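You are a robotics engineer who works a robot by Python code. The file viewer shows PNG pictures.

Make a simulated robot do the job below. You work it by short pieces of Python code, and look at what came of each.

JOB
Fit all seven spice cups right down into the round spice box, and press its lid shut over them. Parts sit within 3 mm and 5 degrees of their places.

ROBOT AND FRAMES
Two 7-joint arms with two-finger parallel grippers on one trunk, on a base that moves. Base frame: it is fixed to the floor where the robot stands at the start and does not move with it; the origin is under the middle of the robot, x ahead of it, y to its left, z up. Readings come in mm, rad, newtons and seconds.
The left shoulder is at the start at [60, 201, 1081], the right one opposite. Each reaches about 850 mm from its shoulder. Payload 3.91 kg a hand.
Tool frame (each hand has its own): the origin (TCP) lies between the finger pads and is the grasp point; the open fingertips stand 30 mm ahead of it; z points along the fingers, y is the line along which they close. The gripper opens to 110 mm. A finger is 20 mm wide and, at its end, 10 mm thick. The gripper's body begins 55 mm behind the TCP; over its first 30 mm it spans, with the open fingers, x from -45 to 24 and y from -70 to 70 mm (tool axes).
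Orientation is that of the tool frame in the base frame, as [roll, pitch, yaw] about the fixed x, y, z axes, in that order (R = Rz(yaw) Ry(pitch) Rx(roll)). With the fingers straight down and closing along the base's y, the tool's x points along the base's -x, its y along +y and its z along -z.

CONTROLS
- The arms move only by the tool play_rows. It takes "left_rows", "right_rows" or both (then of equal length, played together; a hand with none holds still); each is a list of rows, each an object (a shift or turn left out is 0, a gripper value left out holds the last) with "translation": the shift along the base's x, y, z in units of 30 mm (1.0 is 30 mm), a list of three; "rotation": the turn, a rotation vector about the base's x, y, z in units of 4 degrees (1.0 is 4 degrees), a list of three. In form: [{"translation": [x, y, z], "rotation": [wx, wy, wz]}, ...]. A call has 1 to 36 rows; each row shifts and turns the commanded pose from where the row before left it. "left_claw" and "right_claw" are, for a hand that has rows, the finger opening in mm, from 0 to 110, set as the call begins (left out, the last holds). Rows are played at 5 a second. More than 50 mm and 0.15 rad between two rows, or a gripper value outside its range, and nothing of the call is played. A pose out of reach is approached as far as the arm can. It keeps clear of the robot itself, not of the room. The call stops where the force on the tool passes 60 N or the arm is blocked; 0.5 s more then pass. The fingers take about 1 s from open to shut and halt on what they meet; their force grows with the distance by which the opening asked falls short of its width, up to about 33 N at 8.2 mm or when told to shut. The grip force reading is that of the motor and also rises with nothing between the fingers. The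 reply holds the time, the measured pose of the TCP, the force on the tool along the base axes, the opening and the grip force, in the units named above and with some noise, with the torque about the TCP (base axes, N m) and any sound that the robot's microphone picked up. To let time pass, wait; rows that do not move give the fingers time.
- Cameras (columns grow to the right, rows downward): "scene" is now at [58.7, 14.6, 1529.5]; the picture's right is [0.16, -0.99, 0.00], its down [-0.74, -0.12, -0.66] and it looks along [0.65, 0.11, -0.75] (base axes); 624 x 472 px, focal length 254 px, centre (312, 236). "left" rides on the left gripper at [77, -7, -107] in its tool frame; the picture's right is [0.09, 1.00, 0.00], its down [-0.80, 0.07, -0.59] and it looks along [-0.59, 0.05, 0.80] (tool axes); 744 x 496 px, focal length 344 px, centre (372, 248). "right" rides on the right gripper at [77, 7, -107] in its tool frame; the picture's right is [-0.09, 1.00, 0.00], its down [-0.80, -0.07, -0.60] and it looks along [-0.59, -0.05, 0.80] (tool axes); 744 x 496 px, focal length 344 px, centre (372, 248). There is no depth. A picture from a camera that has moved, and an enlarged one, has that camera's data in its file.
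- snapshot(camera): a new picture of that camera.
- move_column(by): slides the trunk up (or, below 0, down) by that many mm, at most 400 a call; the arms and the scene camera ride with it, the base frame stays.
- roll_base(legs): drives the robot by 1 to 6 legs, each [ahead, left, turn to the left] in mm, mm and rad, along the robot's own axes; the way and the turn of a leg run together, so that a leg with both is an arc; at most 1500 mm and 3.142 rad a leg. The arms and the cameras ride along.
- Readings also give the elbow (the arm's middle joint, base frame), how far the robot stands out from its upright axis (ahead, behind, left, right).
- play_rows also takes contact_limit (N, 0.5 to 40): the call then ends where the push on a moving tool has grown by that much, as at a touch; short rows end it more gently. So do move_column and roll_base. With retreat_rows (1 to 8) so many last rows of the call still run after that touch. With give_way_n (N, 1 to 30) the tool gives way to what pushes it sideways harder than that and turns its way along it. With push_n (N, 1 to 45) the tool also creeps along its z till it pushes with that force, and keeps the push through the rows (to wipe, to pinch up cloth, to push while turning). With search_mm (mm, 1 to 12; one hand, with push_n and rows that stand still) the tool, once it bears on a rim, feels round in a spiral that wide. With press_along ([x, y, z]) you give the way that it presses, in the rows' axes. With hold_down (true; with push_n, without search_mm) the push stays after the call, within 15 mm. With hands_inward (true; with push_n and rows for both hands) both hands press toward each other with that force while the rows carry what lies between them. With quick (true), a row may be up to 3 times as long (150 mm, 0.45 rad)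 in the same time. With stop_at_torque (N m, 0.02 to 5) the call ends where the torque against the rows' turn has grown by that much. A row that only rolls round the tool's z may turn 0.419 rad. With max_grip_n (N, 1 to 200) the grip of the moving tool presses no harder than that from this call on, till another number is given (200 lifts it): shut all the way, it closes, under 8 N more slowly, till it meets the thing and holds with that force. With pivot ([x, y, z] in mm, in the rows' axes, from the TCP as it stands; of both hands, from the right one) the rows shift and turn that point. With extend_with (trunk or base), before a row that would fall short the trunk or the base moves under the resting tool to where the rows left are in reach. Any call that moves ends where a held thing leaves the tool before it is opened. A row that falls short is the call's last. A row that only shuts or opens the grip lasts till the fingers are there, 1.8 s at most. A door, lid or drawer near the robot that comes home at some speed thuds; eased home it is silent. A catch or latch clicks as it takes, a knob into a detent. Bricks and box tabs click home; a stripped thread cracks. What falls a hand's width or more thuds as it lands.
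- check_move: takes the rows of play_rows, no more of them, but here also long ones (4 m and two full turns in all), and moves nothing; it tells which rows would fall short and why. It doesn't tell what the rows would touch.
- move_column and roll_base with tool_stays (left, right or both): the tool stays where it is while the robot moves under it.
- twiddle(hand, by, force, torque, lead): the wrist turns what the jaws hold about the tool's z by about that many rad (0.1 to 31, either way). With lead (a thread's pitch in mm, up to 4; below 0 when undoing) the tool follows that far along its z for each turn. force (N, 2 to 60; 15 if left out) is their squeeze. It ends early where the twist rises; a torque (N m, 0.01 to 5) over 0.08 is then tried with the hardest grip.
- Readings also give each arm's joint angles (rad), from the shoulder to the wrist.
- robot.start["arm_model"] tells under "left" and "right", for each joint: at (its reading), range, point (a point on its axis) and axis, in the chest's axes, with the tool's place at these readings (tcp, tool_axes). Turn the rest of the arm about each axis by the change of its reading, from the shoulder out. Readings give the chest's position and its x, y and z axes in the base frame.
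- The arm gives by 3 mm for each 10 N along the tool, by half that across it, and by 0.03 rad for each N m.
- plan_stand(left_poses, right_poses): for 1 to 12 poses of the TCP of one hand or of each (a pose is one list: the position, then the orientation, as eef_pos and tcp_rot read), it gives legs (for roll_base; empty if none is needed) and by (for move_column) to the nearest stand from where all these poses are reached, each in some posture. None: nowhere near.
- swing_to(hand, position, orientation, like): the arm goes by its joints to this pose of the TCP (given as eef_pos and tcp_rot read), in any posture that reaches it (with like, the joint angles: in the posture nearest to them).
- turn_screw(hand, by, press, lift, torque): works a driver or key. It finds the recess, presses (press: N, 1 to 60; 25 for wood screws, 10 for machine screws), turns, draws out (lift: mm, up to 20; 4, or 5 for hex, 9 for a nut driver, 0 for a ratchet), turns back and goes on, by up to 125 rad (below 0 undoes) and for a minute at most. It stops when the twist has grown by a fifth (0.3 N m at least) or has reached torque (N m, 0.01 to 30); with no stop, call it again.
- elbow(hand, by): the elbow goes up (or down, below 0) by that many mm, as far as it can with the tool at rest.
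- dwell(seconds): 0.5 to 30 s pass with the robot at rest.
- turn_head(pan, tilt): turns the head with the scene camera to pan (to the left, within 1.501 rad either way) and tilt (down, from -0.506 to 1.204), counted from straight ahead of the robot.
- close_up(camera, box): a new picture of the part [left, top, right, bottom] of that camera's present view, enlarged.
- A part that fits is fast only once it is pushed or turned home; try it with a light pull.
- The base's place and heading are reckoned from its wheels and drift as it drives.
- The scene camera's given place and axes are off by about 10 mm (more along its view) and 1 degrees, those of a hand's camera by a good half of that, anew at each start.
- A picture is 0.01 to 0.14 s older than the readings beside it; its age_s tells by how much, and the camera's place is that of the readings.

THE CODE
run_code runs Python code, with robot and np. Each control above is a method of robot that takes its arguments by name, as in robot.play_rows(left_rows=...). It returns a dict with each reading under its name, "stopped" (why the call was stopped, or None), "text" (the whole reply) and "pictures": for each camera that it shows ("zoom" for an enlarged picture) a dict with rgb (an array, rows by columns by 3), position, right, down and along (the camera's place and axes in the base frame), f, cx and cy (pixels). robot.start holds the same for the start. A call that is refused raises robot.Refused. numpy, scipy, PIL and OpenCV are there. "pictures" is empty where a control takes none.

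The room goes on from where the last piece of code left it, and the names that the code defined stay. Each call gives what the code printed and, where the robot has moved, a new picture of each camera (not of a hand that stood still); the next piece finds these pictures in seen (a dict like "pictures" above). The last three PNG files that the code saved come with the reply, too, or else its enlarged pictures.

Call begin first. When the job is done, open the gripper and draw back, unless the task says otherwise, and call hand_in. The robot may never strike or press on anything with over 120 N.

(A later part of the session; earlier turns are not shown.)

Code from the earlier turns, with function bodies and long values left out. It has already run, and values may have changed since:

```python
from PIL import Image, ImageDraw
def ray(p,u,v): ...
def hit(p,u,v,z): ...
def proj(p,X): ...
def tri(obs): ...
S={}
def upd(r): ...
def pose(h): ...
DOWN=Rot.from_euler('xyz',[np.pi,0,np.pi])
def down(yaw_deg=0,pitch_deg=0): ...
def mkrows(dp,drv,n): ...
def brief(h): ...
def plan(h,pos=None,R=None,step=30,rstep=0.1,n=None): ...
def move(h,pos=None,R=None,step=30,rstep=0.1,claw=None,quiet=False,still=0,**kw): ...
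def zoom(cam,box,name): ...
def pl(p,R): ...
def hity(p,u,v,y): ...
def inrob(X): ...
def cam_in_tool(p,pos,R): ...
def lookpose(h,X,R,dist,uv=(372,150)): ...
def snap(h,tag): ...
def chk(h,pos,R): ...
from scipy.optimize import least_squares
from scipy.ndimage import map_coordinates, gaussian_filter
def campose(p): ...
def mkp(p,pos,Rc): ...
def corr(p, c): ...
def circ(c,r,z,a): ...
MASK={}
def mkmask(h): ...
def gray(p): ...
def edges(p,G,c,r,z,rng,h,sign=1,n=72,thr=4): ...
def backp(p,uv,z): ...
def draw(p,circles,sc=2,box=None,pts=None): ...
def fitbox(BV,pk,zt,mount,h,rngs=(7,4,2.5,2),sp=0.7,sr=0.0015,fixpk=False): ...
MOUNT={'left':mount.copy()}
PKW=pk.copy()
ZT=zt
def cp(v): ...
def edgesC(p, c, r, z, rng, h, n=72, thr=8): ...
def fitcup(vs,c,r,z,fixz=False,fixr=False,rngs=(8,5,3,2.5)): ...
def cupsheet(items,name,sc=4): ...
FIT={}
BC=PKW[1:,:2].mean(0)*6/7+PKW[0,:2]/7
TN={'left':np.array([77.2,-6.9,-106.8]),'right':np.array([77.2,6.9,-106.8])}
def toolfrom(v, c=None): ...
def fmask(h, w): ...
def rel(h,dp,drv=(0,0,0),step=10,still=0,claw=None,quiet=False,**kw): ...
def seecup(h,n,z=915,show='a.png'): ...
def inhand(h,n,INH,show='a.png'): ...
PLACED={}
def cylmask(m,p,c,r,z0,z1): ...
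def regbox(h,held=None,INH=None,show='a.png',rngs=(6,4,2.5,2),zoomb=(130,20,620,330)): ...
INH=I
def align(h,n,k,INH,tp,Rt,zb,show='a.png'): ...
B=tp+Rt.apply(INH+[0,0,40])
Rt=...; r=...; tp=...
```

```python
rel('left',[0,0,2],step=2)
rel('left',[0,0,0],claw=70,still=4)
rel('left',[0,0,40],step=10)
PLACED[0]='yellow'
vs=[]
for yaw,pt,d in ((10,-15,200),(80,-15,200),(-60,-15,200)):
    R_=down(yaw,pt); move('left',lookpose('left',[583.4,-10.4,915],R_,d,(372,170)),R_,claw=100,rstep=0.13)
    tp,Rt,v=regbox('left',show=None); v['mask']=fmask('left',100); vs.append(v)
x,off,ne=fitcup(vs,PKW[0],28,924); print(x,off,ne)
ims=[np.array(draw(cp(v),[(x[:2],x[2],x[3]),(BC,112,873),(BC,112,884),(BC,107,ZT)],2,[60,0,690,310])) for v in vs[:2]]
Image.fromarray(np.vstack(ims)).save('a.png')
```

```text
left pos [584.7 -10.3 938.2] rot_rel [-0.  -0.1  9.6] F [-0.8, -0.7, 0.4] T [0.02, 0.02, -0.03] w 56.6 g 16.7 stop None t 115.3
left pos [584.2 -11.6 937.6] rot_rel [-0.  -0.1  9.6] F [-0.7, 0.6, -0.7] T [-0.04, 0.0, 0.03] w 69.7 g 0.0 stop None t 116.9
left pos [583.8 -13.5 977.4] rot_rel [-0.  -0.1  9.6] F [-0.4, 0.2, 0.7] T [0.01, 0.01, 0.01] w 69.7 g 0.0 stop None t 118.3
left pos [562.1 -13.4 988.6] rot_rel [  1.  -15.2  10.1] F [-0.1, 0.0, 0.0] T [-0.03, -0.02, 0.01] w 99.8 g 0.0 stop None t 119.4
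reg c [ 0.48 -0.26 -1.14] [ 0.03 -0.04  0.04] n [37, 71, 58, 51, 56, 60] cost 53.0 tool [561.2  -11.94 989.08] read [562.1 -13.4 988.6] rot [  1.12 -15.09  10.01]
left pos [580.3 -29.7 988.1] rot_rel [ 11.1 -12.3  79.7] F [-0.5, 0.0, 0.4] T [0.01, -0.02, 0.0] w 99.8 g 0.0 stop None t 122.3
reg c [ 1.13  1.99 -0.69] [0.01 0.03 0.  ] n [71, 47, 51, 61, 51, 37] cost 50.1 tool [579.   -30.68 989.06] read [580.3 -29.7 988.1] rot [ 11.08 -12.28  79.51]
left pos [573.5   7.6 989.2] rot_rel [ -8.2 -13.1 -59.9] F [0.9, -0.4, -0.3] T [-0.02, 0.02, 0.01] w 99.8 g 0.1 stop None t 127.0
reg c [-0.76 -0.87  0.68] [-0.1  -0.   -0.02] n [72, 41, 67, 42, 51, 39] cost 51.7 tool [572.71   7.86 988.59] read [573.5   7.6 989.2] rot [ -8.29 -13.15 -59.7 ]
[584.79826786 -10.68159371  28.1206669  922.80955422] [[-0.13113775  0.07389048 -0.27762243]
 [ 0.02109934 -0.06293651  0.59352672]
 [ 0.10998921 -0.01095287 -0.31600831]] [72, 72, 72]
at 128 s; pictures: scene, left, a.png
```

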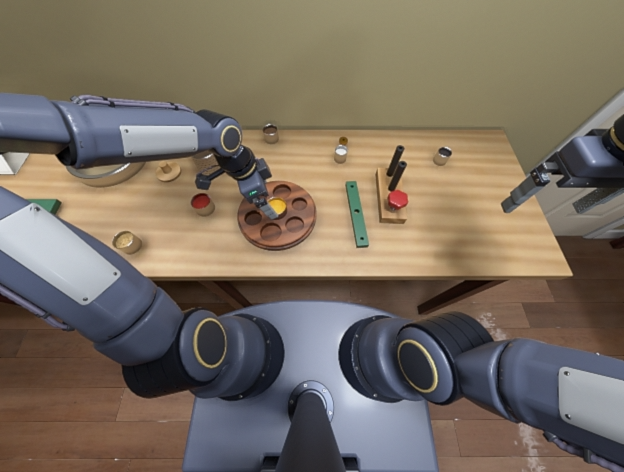

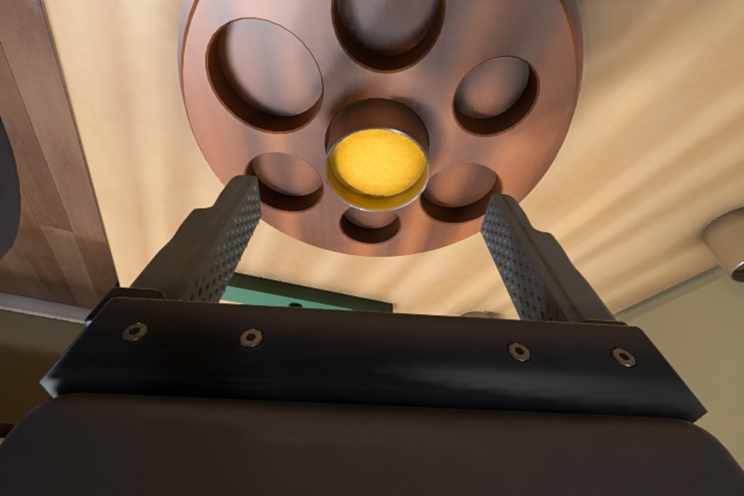

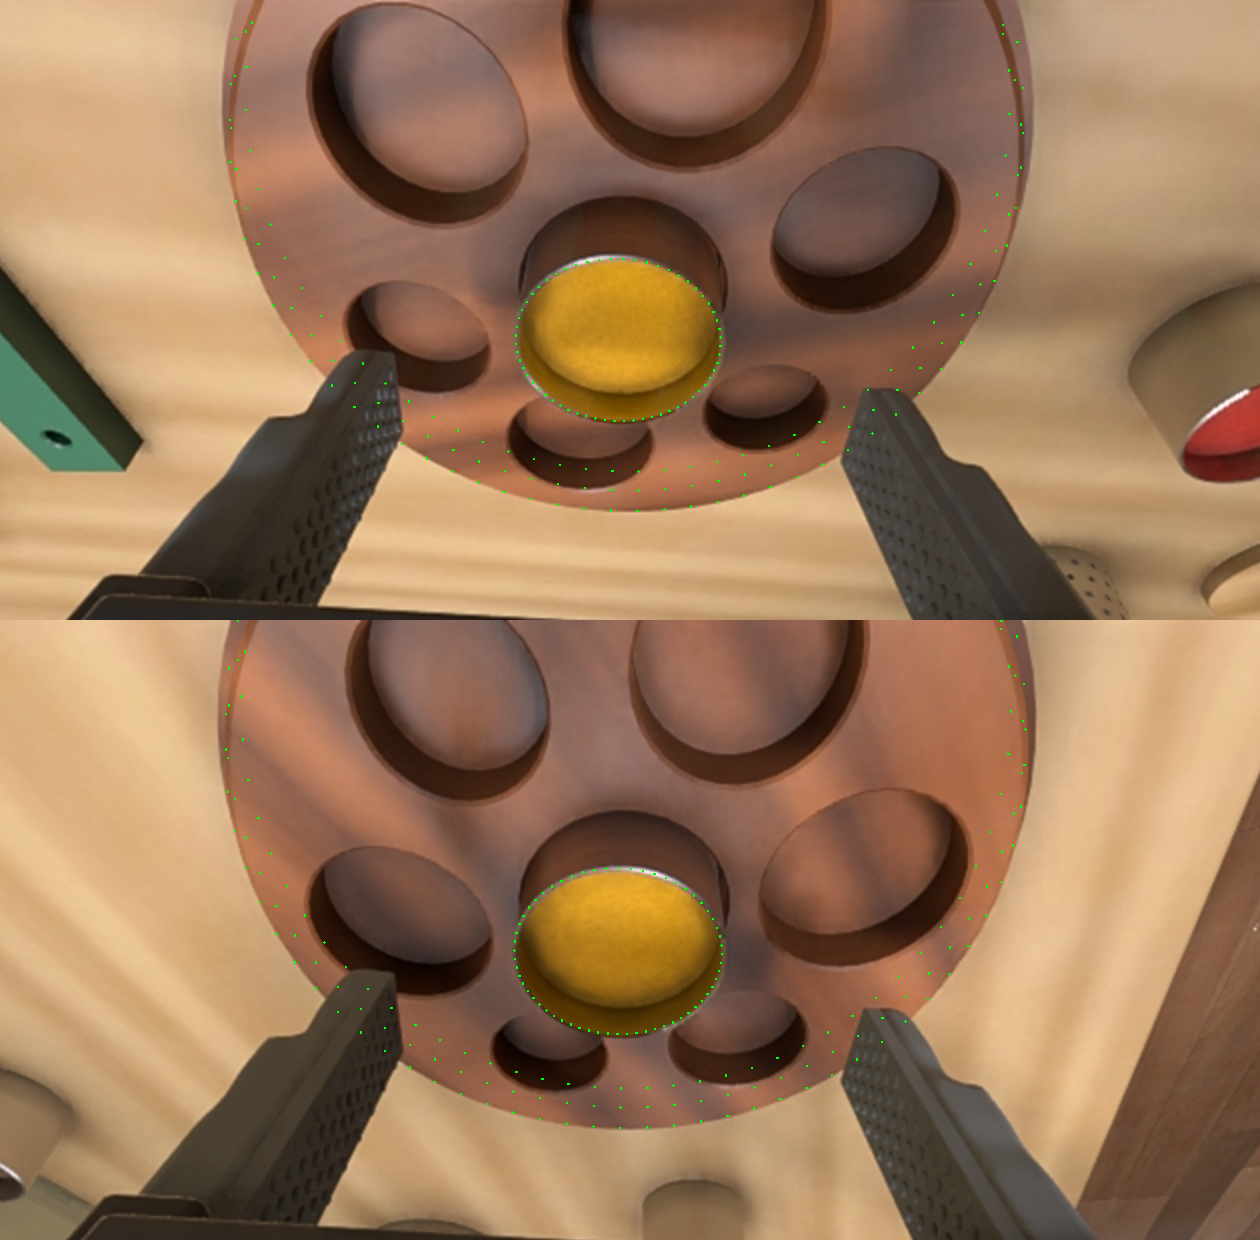

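```python
TZ=873; RIM0=913.; RIMZ=923.
LM={0:x.copy()}
def approach(h,n,yaw,claw,pitch=0,zc=1000,via=None):
    R_=down(yaw,pitch); c=FIT[n][:2]
    p0,_=pose(h)
    if p0[2]<zc-8: rel(h,[0,0,zc-p0[2]],step=20,quiet=True)
    r=move(h,[c[0],c[1],zc],R_,claw=claw,step=35,rstep=0.13,quiet=True); assert not r['stopped'],r['stopped']
    r=move(h,[c[0],c[1],957],R_,step=15,quiet=True); assert not r['stopped'],r['stopped']
    x,tp,Rt,v=seecup(h,n,z=RIM0,show=None)
    assert np.linalg.norm(x[:2]-c)<7
    FIT[n]=x
    rel(h,[x[0]-tp[0],x[1]-tp[1],0],quiet=True)
    r=rel(h,[0,0,925.5-(tp[2]+v['pos'][2])/2],contact_limit=5); assert not r['stopped'],r['stopped']
    x,tp,Rt,v=seecup(h,n,z=RIM0); FIT[n]=x
    e=x[:2]-tp[:2]; print('off',np.round(e,2))
    if np.linalg.norm(e)>1.3: rel(h,[e[0],e[1],0],quiet=True)
def grip(h,n):
    rel(h,[0,0,0],claw=0,max_grip_n=18,still=5)
    x,tp,Rt,v=seecup(h,n,z=RIM0,show=None)
    zt_=(tp[2]+v['pos'][2])/2
    INH=Rt.inv().apply(np.array([x[0],x[1],x[3]])-tp); 
    INH=INH+(zt_-RIM0-INH[2])*(INH-TN[h])/(INH-TN[h])[2]
    print('in hand',INH,'width',S[h+'_width'])
    rel(h,[0,0,30],step=8,quiet=True); rel(h,[0,0,35],step=15)
    I,v=inhand(h,n,INH,show='b.png')
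    return I
approach('left','red',1.2,80)
INH=grip('left','red')
```

```text
red fit [567.48 202.88  26.79 913.  ] [72] tool(cam) [566.2 204.  955.1] tool(read) [566.2 204.1 956.1] rot [-0.02 -0.08  1.12]
left pos [567.1 203.5 923.7] rot_rel [0.  0.1 1.2] F [0.3, -1.1, 0.1] T [-0.02, -0.02, 0.01] w 80.0 g 0.0 stop None t 134.7
red fit [569.74 203.16  26.97 913.  ] [72] tool(cam) [569.1 203.  925.7] tool(read) [567.1 203.5 923.7] rot [-0.06 -0.06  1.2 ]
off [0.59 0.15]
left pos [566.9 203.  924.2] rot_rel [ 0.  -0.3  1.2] F [-0.3, 0.8, 2.6] T [-0.02, -0.01, 0.03] w 54.5 g 15.8 stop None t 137.8
red fit [566.89 200.35  27.03 913.  ] [48] tool(cam) [567.  200.5 924.9] tool(read) [566.9 203.  924.2] rot [ 0.13 -0.18  1.16]
in hand [ 0.33560029 -0.18731246 11.52862378] width 54.5
left pos [566.7 202.4 990.6] rot_rel [ 0.  -0.3  1.2] F [-0.3, 0.2, -0.4] T [0.02, 0.0, 0.02] w 54.5 g 15.6 stop None t 140.5
in hand now [ 0.34 -0.13 11.53] r 26.96 [51]
at 141 s; pictures: scene, left, a.png, b.png
```

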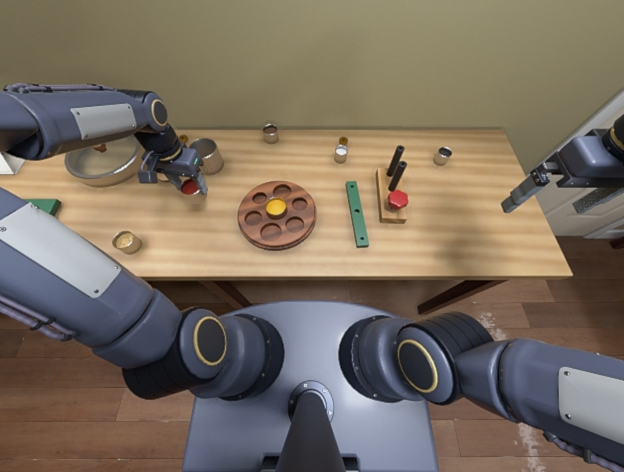

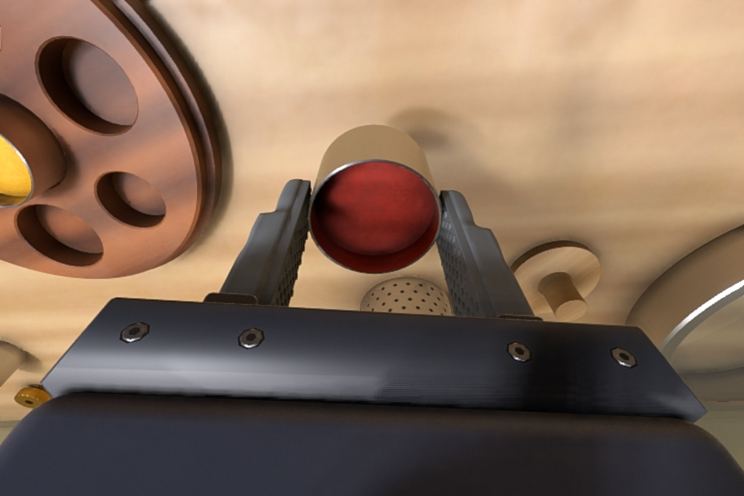

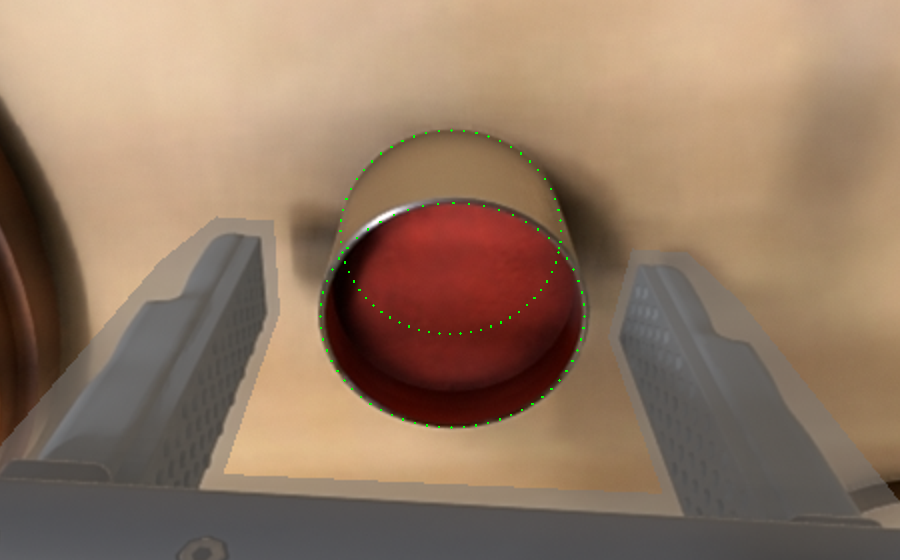

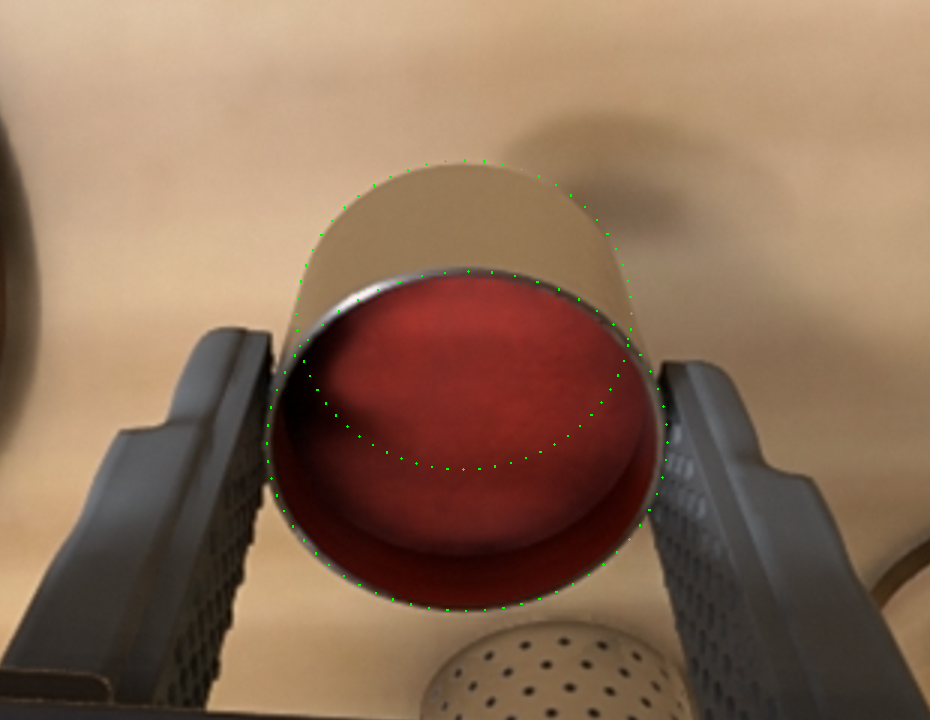

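```python
def regbox(h,held=None,INH=None,show='a.png',rngs=(6,4,2.5,2),zoomb=(100,10,650,330)):
    v=snap(h,'reg'); G=gray(v['p']); c=np.zeros(6); m=fmask(h,S[h+'_width'])
    I=gaussian_filter(v['p']['rgb'].astype(float),(0.6,0.6,0))
    tp,Rt=toolfrom(v); p=cp(v)
    if held:
        X=tp+Rt.apply(INH); m=cylmask(m,p,X,FIT[held][2]+2.5,X[2]+.5,X[2]-41)
    m0=m.copy()
    for k,n in PLACED.items(): m=cylmask(m,p,PKW[k],PKW[k][2]+.5,ZT,RIMZ+1)
    MASK['tmp']=m
    for rng in rngs:
        q=corr(v['p'],MOUNT[h]+c); q['_I']=I
        C=[(k[:2],k[2],ZT,edges(q,G,k[:2],k[2],ZT,rng,'tmp'),.3) for i,k in enumerate(PKW) if i not in PLACED]
        C+=[(x[:2],x[2],x[3],edgesC(q,x[:2],x[2],x[3],rng,m0),.5) for x in LM.values()]
        e=edgesC(q,BC,107,ZT,rng,m,n=180)
        if len(e):
            P_=backp(q,e,ZT); nrm=(P_[:,:2]-BC)/107; d=P_-q['position']
            C.append((BC,107,ZT,e[(d[:,:2]*nrm).sum(1)>0.15*np.abs(d[:,2])],.6))
        def res(c):
            q=corr(v['p'],MOUNT[h]+c); out=[c[:3]/1.0,c[3:]/0.0015]
            for cc,r,z,e,sg in C:
                if len(e):
                    d=(np.linalg.norm(backp(q,e,z)[:,:2]-cc,axis=1)-r)/sg
                    out.append(np.sign(d)*np.sqrt(2*np.log1p(d*d/2))*0.5)
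            return np.concatenate(out)
        s=least_squares(res,c,x_scale=[1,1,1,.003,.003,.003]); c=s.x
    tp2,Rt2=toolfrom(v,c)
    print('reg c',np.round(c[:3],2),np.round(np.degrees(c[3:]),2),'n',[len(x[3]) for x in C],'cost',round(s.cost,1),'tool',np.round(tp2,2),'read',v['pos'],'rot',np.round((Rt2*DOWN.inv()).as_rotvec(degrees=True),2))
    if show:
        q=corr(v['p'],MOUNT[h]+c); cs=[x[:3] for x in C]
        if held:
            X=tp2+Rt2.apply(INH); cs.append((X,FIT[held][2],X[2]))
        draw(q,cs,2,zoomb).save(show)
    v['c']=c
    return tp2,Rt2,v
def carry(h,n,k,yaw,INH,zc=992):
    R_=down(yaw)
    r=move(h,[PKW[k][0],PKW[k][1],zc],R_,step=20,rstep=0.08,quiet=True); assert not r['stopped'],r['stopped']
    r=move(h,[PKW[k][0],PKW[k][1],INH[2]+40+927],R_,step=8,quiet=True); assert not r['stopped'],r['stopped']
    tp,Rt,v=regbox(h,n,INH,show=None)
    tp,Rt,B=align(h,n,k,INH,tp,Rt,927,show=None)
    d=np.array([PKW[k][0],PKW[k][1],902.5])-B
    r=rel(h,d,step=4,contact_limit=4,quiet=True); assert not r['stopped'],r['stopped']
    tp,Rt,v=regbox(h,n,INH)
    B=tp+Rt.apply(INH+[0,0,40]); print('cup bottom',np.round(B,2),'err',np.round(B[:2]-PKW[k][:2],2))
    return tp,Rt,B
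tp,Rt,B=carry('left','red',1,1.2,INH)
```

```text
reg c [-0.22  0.36  0.1 ] [ 0.03  0.   -0.08] n [26, 19, 15, 0, 13, 26, 24, 36] cost 15.4 tool [514.98 -12.39 977.93] read [515.1 -12.1 978.8] rot [ 0.32 -0.04  1.26]
reg c [-0.93 -0.16  0.78] [ 0.03 -0.02 -0.09] n [28, 22, 20, 0, 14, 30, 25, 38] cost 18.0 tool [516.36 -11.81 978.3 ] read [516.2 -13.2 978.8] rot [ 0.35 -0.06  1.29]
cup bottom [516.08 -11.63 926.77] err [0.18 0.23]
reg c [ 0.64 -1.18 -1.14] [ 0.04  0.02 -0.04] n [0, 18, 1, 0, 2, 23, 19, 37] cost 10.8 tool [515.95 -12.6  955.62] read [516.8 -14.3 955.2] rot [ 0.33 -0.05  1.12]
cup bottom [515.66 -12.44 904.1 ] err [-0.24 -0.57]
at 149 s; pictures: scene, left, a.png
```

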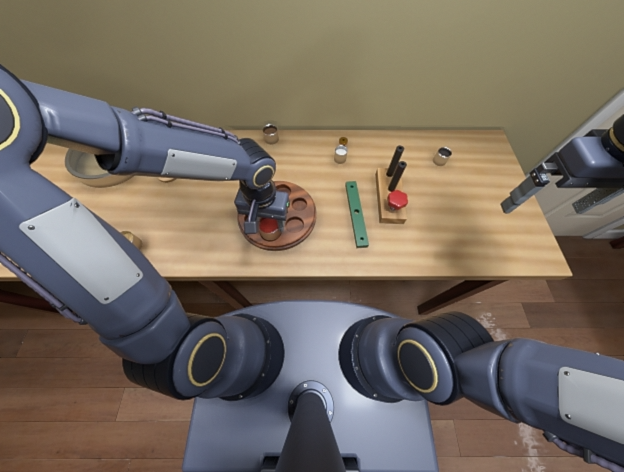

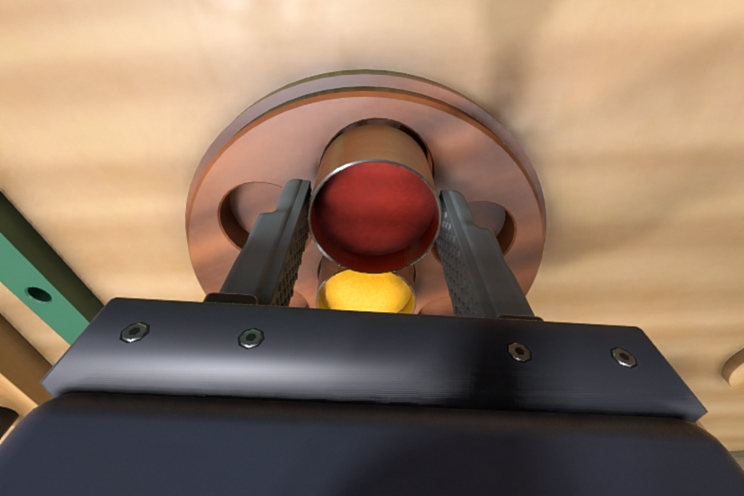

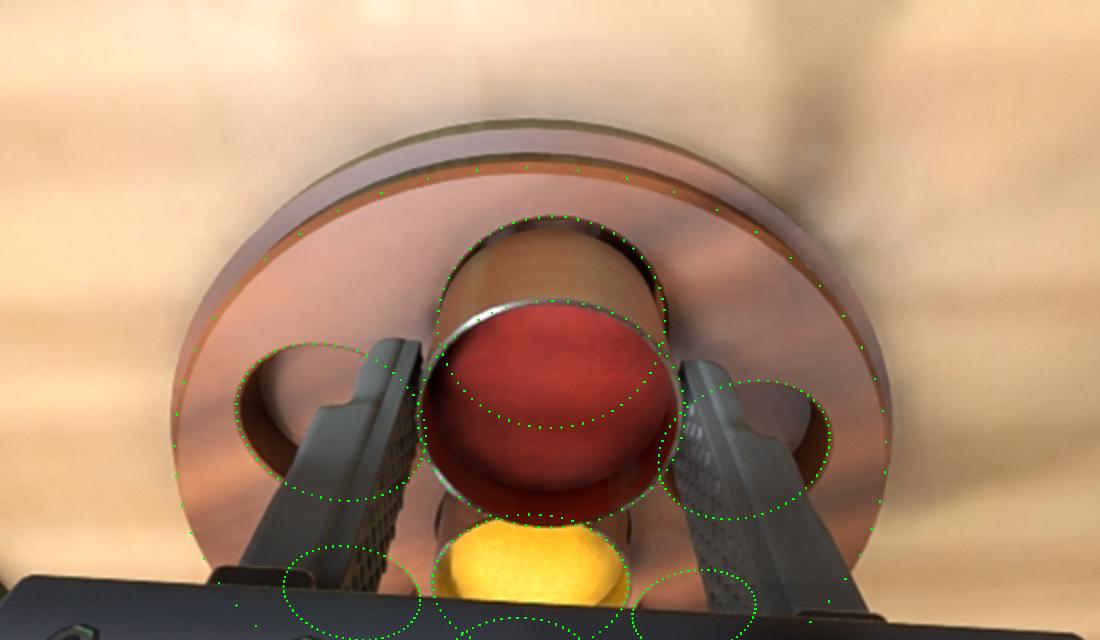

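```python
def insert(h,n,k,INH,B):
    e=PKW[k][:2]-B[:2]
    rel(h,[e[0]*.8,e[1]*.8,-1.5],step=2,contact_limit=5,quiet=True)
    r=rel(h,[0,0,-(B[2]-883)-1.5],step=2,contact_limit=5)
    r=rel(h,[0,0,-2],step=1,still=3,contact_limit=10)
    if S[h+'_contact_force'][2]<3 and not r['stopped']: r=rel(h,[0,0,-2],step=1,still=3,contact_limit=10)
    zb=S[h+'_eef_pos'][2]-INH[2]-40
    I,v=inhand(h,n,INH,show='b.png'); zb2=toolfrom(v)[0][2]-INH[2]-40
    print('bottom z',round(zb,1),round(zb2,1))
    return (zb+zb2)/2<885.2
def release(h,n,k,yaw):
    f=S[h+'_contact_force'][2]
    if f>2: rel(h,[0,0,min(2.5,0.3*f)],step=2,quiet=True)
    w=S[h+'_width']+9.5
    rel(h,[0,0,0],claw=w,still=4)
    rel(h,[0,0,24],step=6,quiet=True)
    rel(h,[0,0,30],step=15,quiet=True)
    PLACED[k]=n
    R_=down(yaw); X=np.r_[(BC+PKW[k][:2])/2,910]
    move(h,lookpose(h,X,R_,220,(372,170)),R_,claw=105,quiet=True)
    tp,Rt,v=regbox(h,show='a.png'); v['mask']=fmask(h,S[h+'_width'])
    x,off,ne=fitcup([v],PKW[k],FIT[n][2],RIMZ,fixz=True,rngs=(5,3,2.5)); LM[k]=x
    print('rim',np.round(x,2),'vs pocket',np.round(x[:2]-PKW[k][:2],2),ne)
if insert('left','red',1,INH,B): release('left','red',1,1.2)
```

```text
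left pos [517.7 -12.2 934. ] rot_rel [ 0.3 -0.2  1.3] F [-0.5, 0.0, 2.3] T [-0.02, 0.01, -0.02] w 54.5 g 15.4 stop stopped in row 11 (left hand): the force on the tool changed by as much as was asked; the commanded pose now lies on the row's line, as far along as the tool got t 152.7
left pos [517.6 -12.2 933.8] rot_rel [ 0.2 -0.2  1.3] F [-0.5, 0.1, 8.0] T [-0.04, -0.01, 0.03] w 54.5 g 16.0 stop None t 153.8
in hand now [ 0.48 -0.38 11.53] r 26.25 [52]
bottom z 882.3 884.3
left pos [517.  -11.7 935.7] rot_rel [ 0.3 -0.1  1.3] F [-0.6, 0.4, 0.7] T [0.01, -0.01, 0.01] w 64.2 g 0.0 stop None t 156.5
reg c [ 0.3  -0.71 -0.17] [ 0.09 -0.02 -0.06] n [72, 70, 51, 66, 67, 72, 64] cost 42.8 tool [ 538.29  -11.74 1005.31] read [ 539.5  -13.1 1004.4] rot [-0.15 -0.08  1.27]
rim [515.79 -11.81  26.45 923.  ] vs pocket [-0.12  0.06] [72]
at 160 s; pictures: scene, left, b.png, a.png
```

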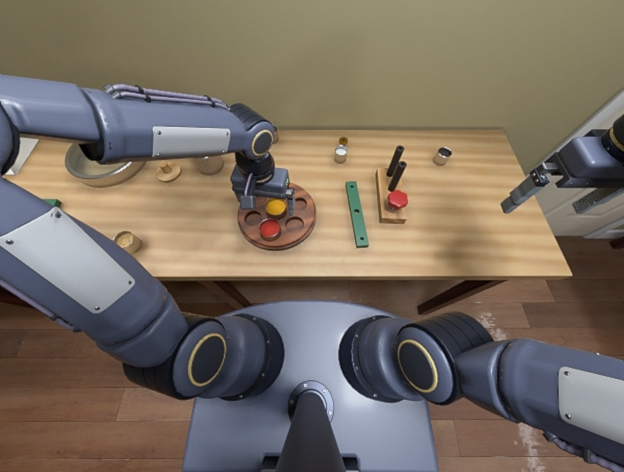

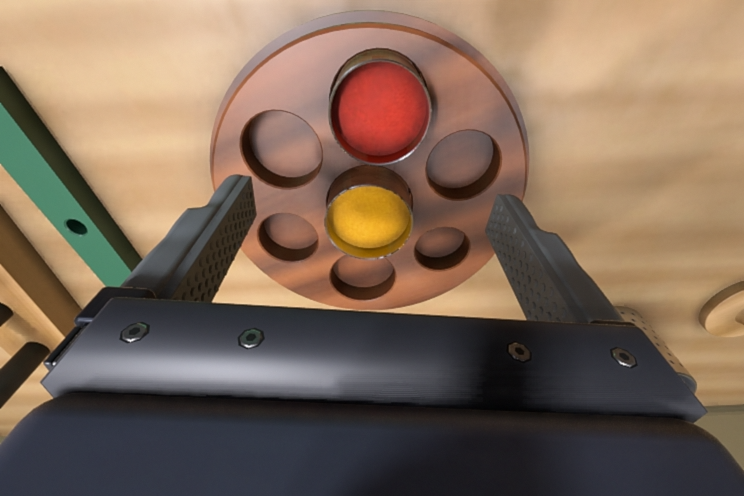

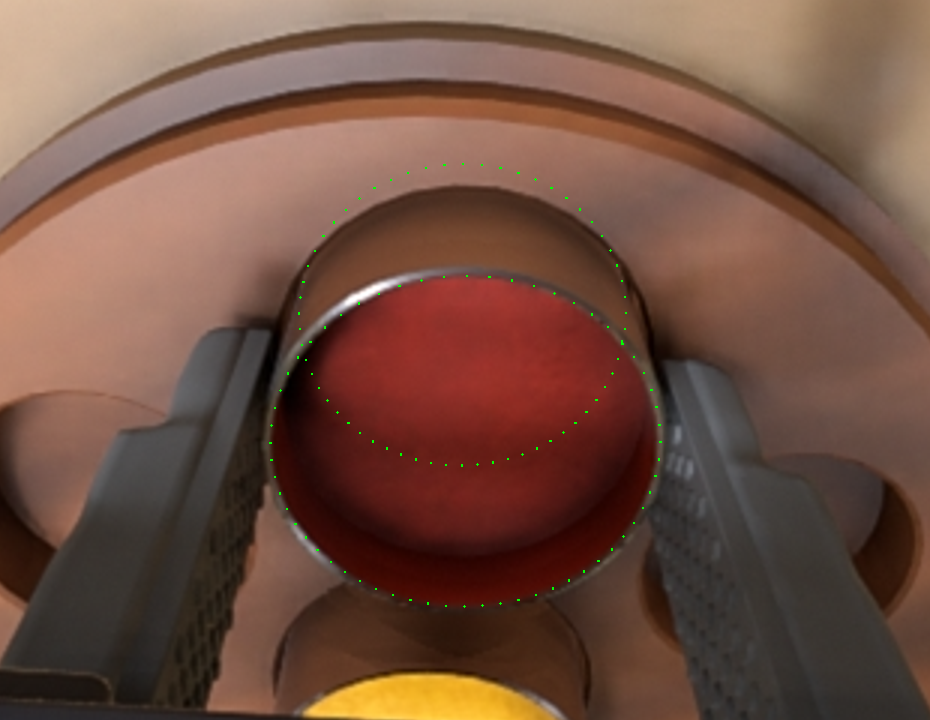

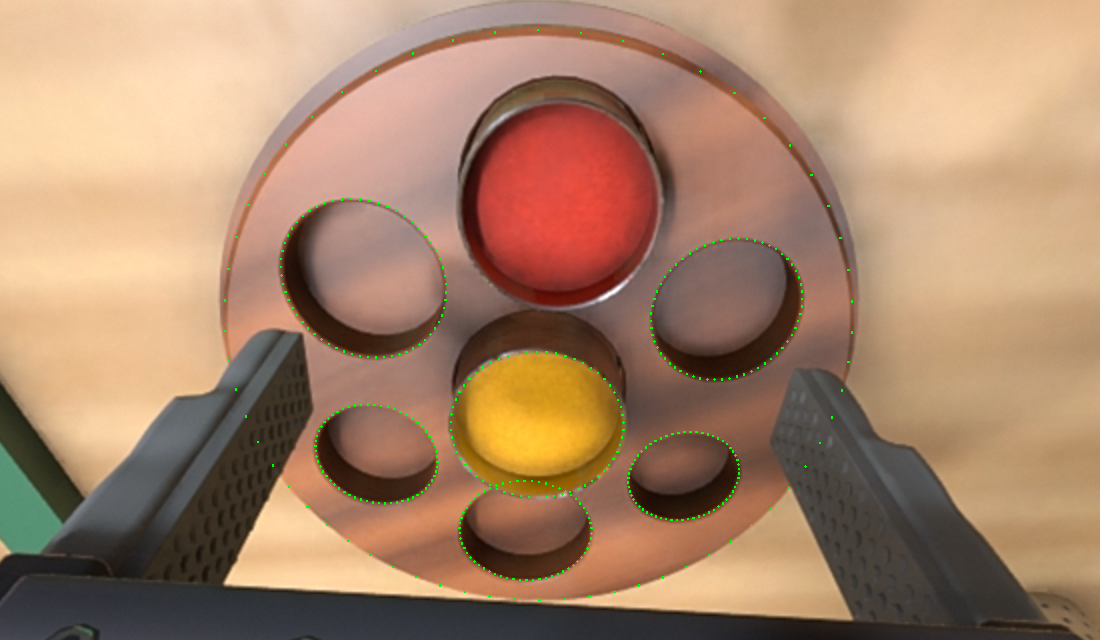

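```python
FIT['beige'][:2]+=[0.7,0.6]
approach('left','beige',1.2,78)
INH=grip('left','beige')
tp,Rt,B=carry('left','beige',4,1.2,INH)
```

```text
beige fit [415.63 355.58  25.7  913.  ] [72] tool(cam) [415.4 354.6 957.7] tool(read) [417.  354.3 957.4] rot [-0.21  0.02  1.2 ]
left pos [415.5 356.2 924.4] rot_rel [-0.2  0.1  1.2] F [0.7, -0.4, 0.1] T [0.0, -0.02, 0.02] w 78.3 g 0.0 stop None t 166.9
beige fit [416.81 355.18  25.63 913.  ] [72] tool(cam) [416.1 355.9 925.5] tool(read) [415.5 356.2 924.4] rot [-0.3  -0.02  1.23]
off [ 0.74 -0.73]
left pos [416.1 356.4 924.9] rot_rel [-0.4  0.1  1.2] F [-0.2, 0.6, 0.8] T [0.03, 0.0, 0.0] w 51.0 g 15.9 stop None t 170.2
beige fit [415.24 355.85  25.56 913.  ] [47] tool(cam) [414.8 356.3 925.2] tool(read) [416.1 356.4 924.9] rot [-0.29 -0.05  1.16]
in hand [-0.26010133 -0.42945318 12.06645472] width 51.0
left pos [416.9 355.5 990.3] rot_rel [-0.4 -0.1  1.2] F [-0.4, 0.6, -1.1] T [-0.01, -0.01, -0.02] w 51.0 g 15.9 stop None t 172.9
in hand now [-0.25 -0.37 12.07] r 25.55 [51]
reg c [ 1.59 -0.17  0.31] [0.01 0.02 0.05] n [5, 72, 28, 72, 0, 42, 0, 58] cost 33.2 tool [650.63  -7.37 978.94] read [651.3  -8.7 979.3] rot [0.39 0.2  1.2 ]
reg c [ 1.51 -1.62  0.31] [0.04 0.04 0.03] n [4, 69, 28, 72, 0, 42, 0, 59] cost 33.0 tool [650.93  -8.77 979.13] read [651.5  -9.9 979.7] rot [0.31 0.23 1.17]
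cup bottom [650.97  -8.85 927.07] err [-0.13  0.13]
reg c [ 0.39 -0.25 -0.18] [ 0.    0.   -0.02] n [9, 69, 0, 57, 0, 43, 0, 57] cost 20.7 tool [649.8   -8.28 955.8 ] read [652.1  -9.4 955.8] rot [0.24 0.1  1.19]
cup bottom [649.97  -8.43 903.73] err [-1.14  0.55]
at 183 s; pictures: scene, left, b.png, a.png
```

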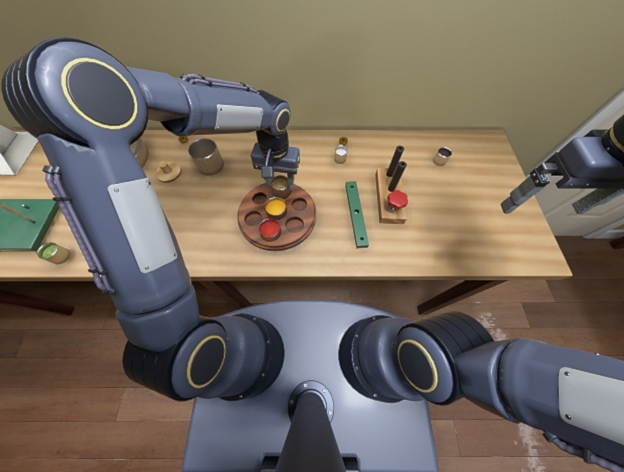

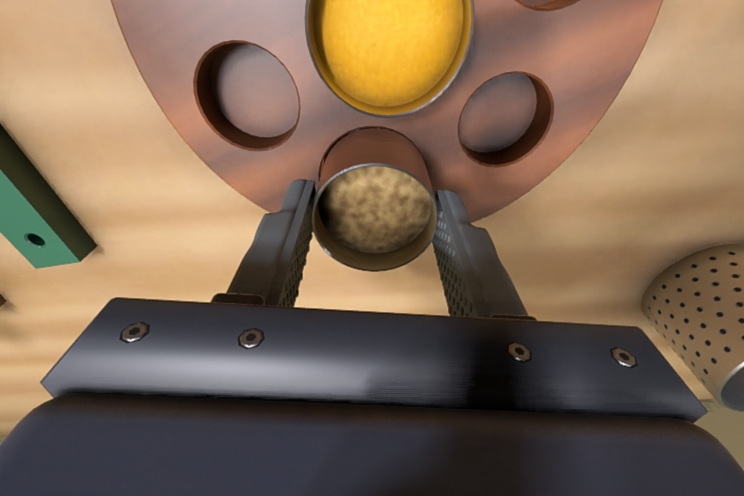

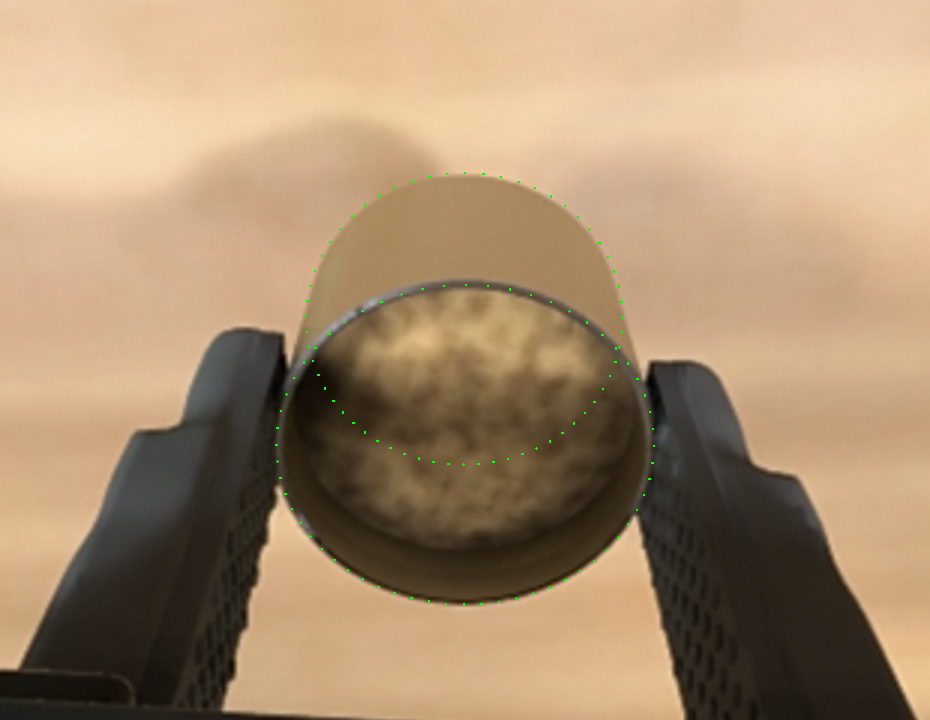

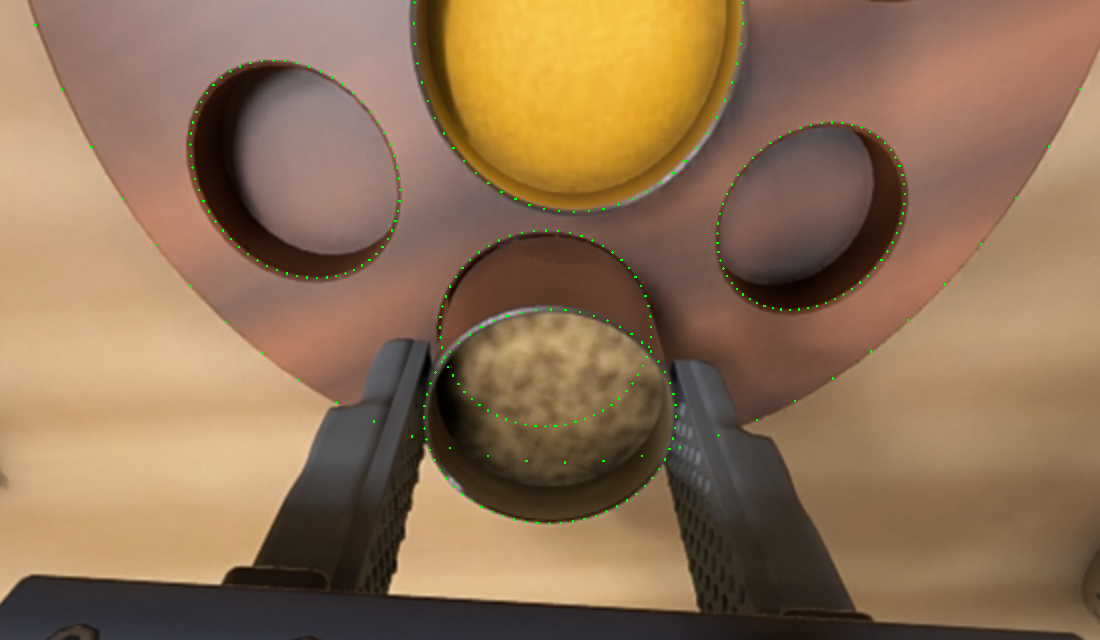

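```python
tp,Rt,B=align('left','beige',4,INH,tp,Rt,901.5,show=None)
if insert('left','beige',4,INH,B): release('left','beige',4,1.2)
```

```text
reg c [ 1.43 -1.68 -1.12] [ 0.03  0.02 -0.02] n [6, 66, 0, 58, 0, 42, 0, 57] cost 22.5 tool [651.03  -8.66 952.81] read [652.1 -10.2 951.5] rot [0.31 0.18 1.24]
cup bottom [651.13  -8.75 900.75] err [0.02 0.23]
left pos [651.5 -11.  936. ] rot_rel [0.3 0.1 1.2] F [-0.1, 1.1, -1.1] T [0.05, -0.01, -0.01] w 51.0 g 15.5 stop stopped in row 10 (left hand): the force on the tool changed by as much as was asked; the commanded pose now lies on the row's line, as far along as the tool got t 187.6
left pos [651.6 -11.1 935.9] rot_rel [0.3 0.  1.2] F [-0.2, 2.2, 3.8] T [0.02, 0.0, -0.03] w 51.0 g 16.4 stop None t 188.8
in hand now [-0.34 -0.51 12.07] r 25.34 [51]
bottom z 883.8 884.5
left pos [653.6 -10.6 934.7] rot_rel [0.2 0.1 1.2] F [-0.2, -0.4, 0.2] T [-0.03, -0.02, -0.01] w 60.7 g 0.0 stop None t 191.1
reg c [ 0.14 -0.18 -1.42] [-0.02  0.02  0.01] n [59, 72, 66, 47, 72, 20, 84] cost 36.7 tool [ 604.65   -8.25 1003.24] read [ 606.    -9.8 1003.1] rot [-0.13 -0.17  1.22]
rim [652.17  -9.74  25.34 923.  ] vs pocket [ 1.07 -0.76] [72]
at 195 s; pictures: scene, left, b.png, a.png
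```

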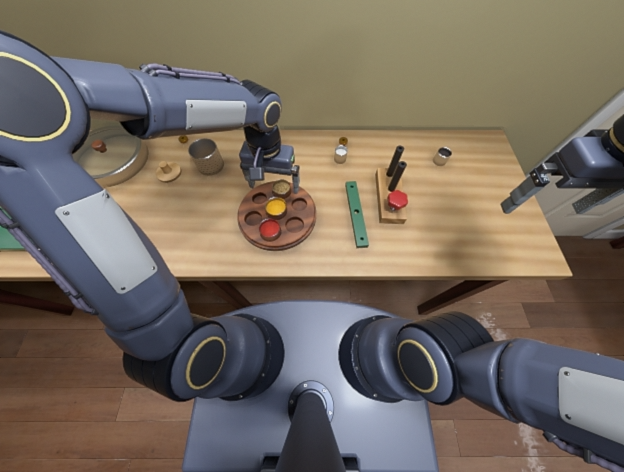

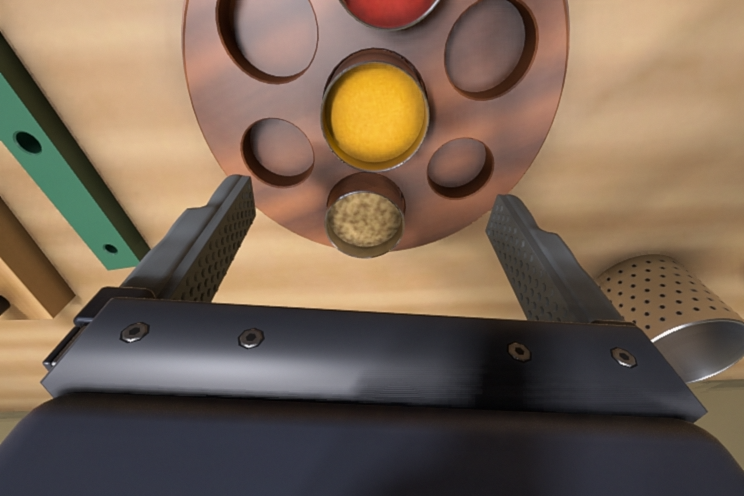

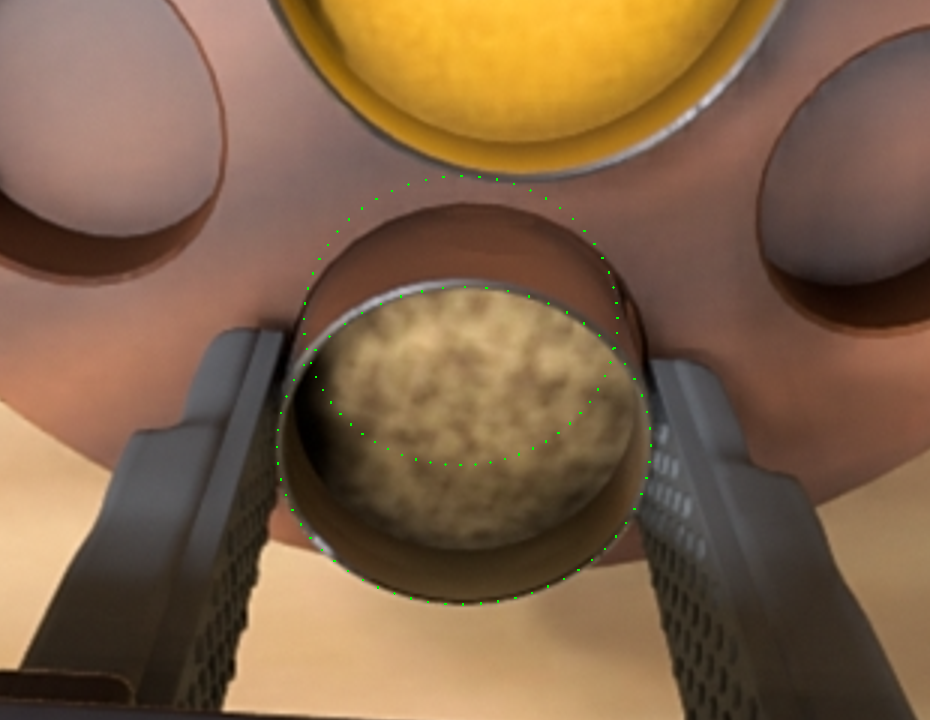

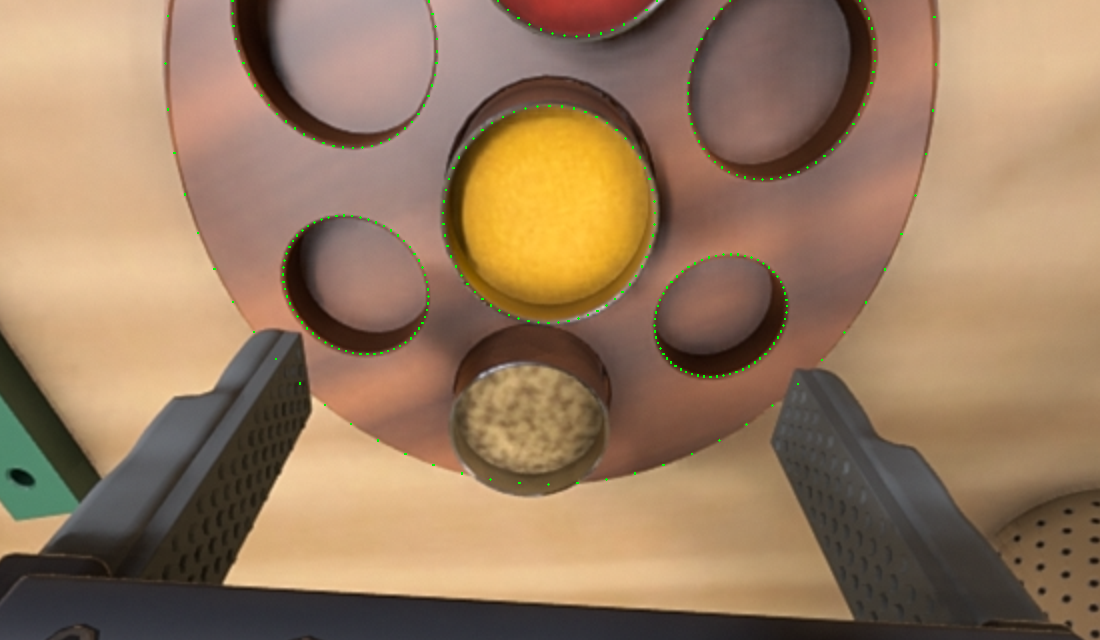

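```python
FIT['green'][:2]=[351.8,527.9]
move('left',[430,380,1020],down(50),step=35,quiet=True)
approach('left','green',90,70)
INH=grip('left','green')
print(S['left_joint angles'])
print(chk('left',[PKW[2][0],PKW[2][1],992],down(121.1)))
```

```text
green fit [351.6  528.45  22.71 913.  ] [72] tool(cam) [352.7 528.4 956.7] tool(read) [353.3 529.7 954.9] rot [ 0.22  0.37 89.94]
left pos [354.  529.3 925.5] rot_rel [-0.   0.3 89.8] F [-0.4, 0.1, -0.1] T [0.03, 0.01, -0.03] w 69.7 g 0.1 stop None t 204.1
green fit [353.19 528.92  22.58 913.  ] [72] tool(cam) [354.2 528.8 925.4] tool(read) [354.  529.3 925.5] rot [3.000e-02 2.100e-01 8.984e+01]
off [-1.03  0.11]
left pos [353.7 528.8 925.7] rot_rel [ 0.2  0.2 89.8] F [-0.1, -0.4, -0.5] T [0.03, 0.01, -0.03] w 45.1 g 15.7 stop None t 207.2
green fit [353.3  529.57  22.49 913.  ] [48] tool(cam) [353.  528.2 926. ] tool(read) [353.7 528.8 925.7] rot [ 0.29  0.27 89.82]
in hand [-1.32217918 -0.40661399 12.83425244] width 45.1
left pos [353.2 525.7 991.3] rot_rel [ 0.2  0.3 89.8] F [-0.1, -0.8, -0.7] T [-0.02, 0.0, 0.0] w 45.1 g 15.8 stop None t 209.9
in hand now [-1.15 -0.31 12.83] r 22.64 [49]
[0.759, 0.513, -0.459, 1.19, 0.073, 1.164, 0.243]
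every row is in reach
at 210 s; pictures: scene, left, a.png, b.png
```

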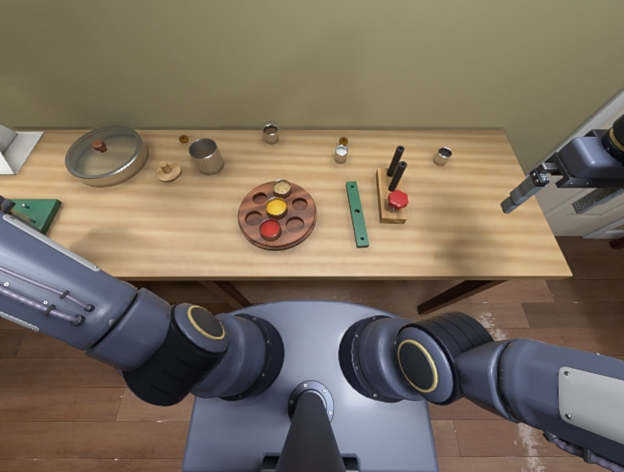

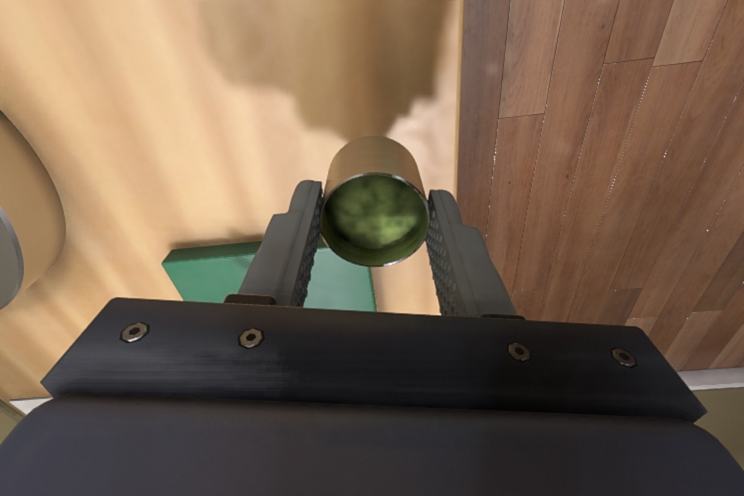

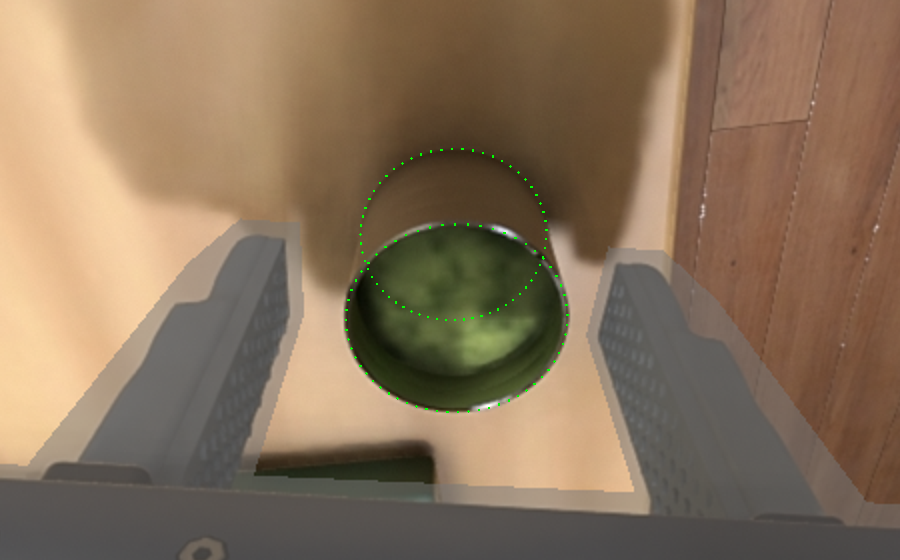

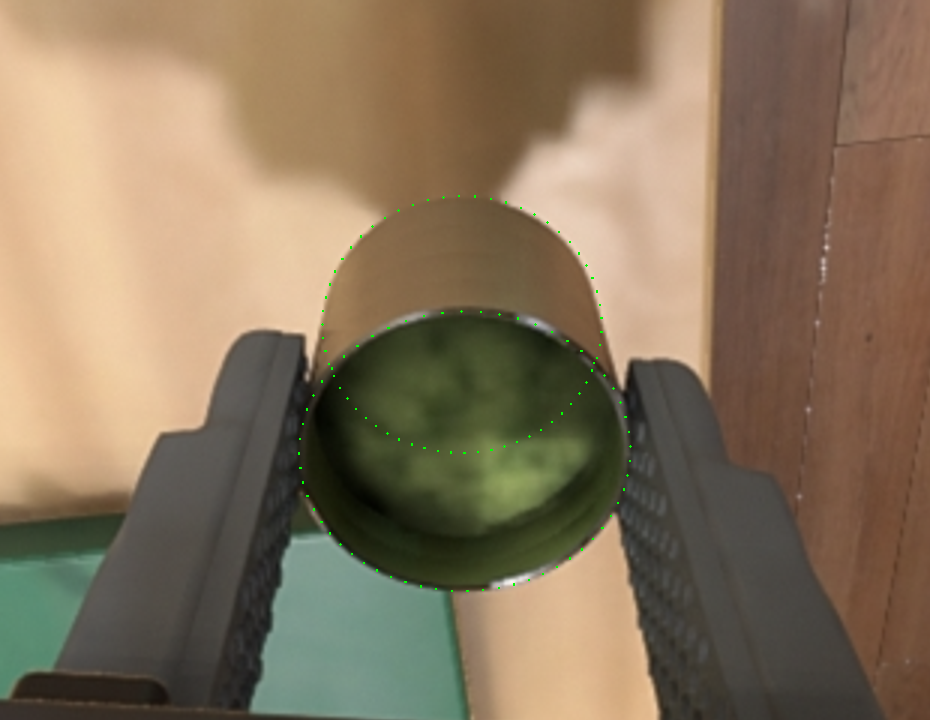

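```python
tp,Rt,B=carry('left','green',2,121.1,INH)
tp,Rt,B=align('left','green',2,INH,tp,Rt,901.5)
```

```text
reg c [ 1.2   0.97 -0.01] [-0.    0.04 -0.04] n [34, 70, 0, 0, 38, 72, 0, 43] cost 20.0 tool [547.88  49.13 980.  ] read [547.4  50.  979.6] rot [  0.21   0.45 121.08]
reg c [0.04 0.4  0.07] [ 0.    0.03 -0.06] n [30, 70, 0, 11, 41, 72, 0, 44] cost 18.0 tool [549.36  46.17 979.54] read [550.4  46.3 979.6] rot [  0.22   0.39 121.21]
cup bottom [548.74  47.14 926.7 ] err [ 0.26 -0.54]
reg c [ 1.48  0.13 -0.06] [ 0.01  0.05 -0.  ] n [13, 64, 0, 9, 40, 72, 0, 42] cost 15.8 tool [548.87  47.53 955.64] read [548.4  48.3 955.1] rot [  0.24   0.29 121.07]
cup bottom [548.27  48.57 902.81] err [-0.21  0.89]
reg c [-0.29  0.62 -1.19] [-0.01  0.03 -0.07] n [0, 64, 0, 11, 41, 72, 0, 42] cost 14.7 tool [549.11  46.78 954.05] read [550.   47.7 953.5] rot [  0.28   0.35 121.12]
cup bottom [548.45  47.8  901.22] err [-0.02  0.12]
at 222 s; pictures: scene, left, a.png
```

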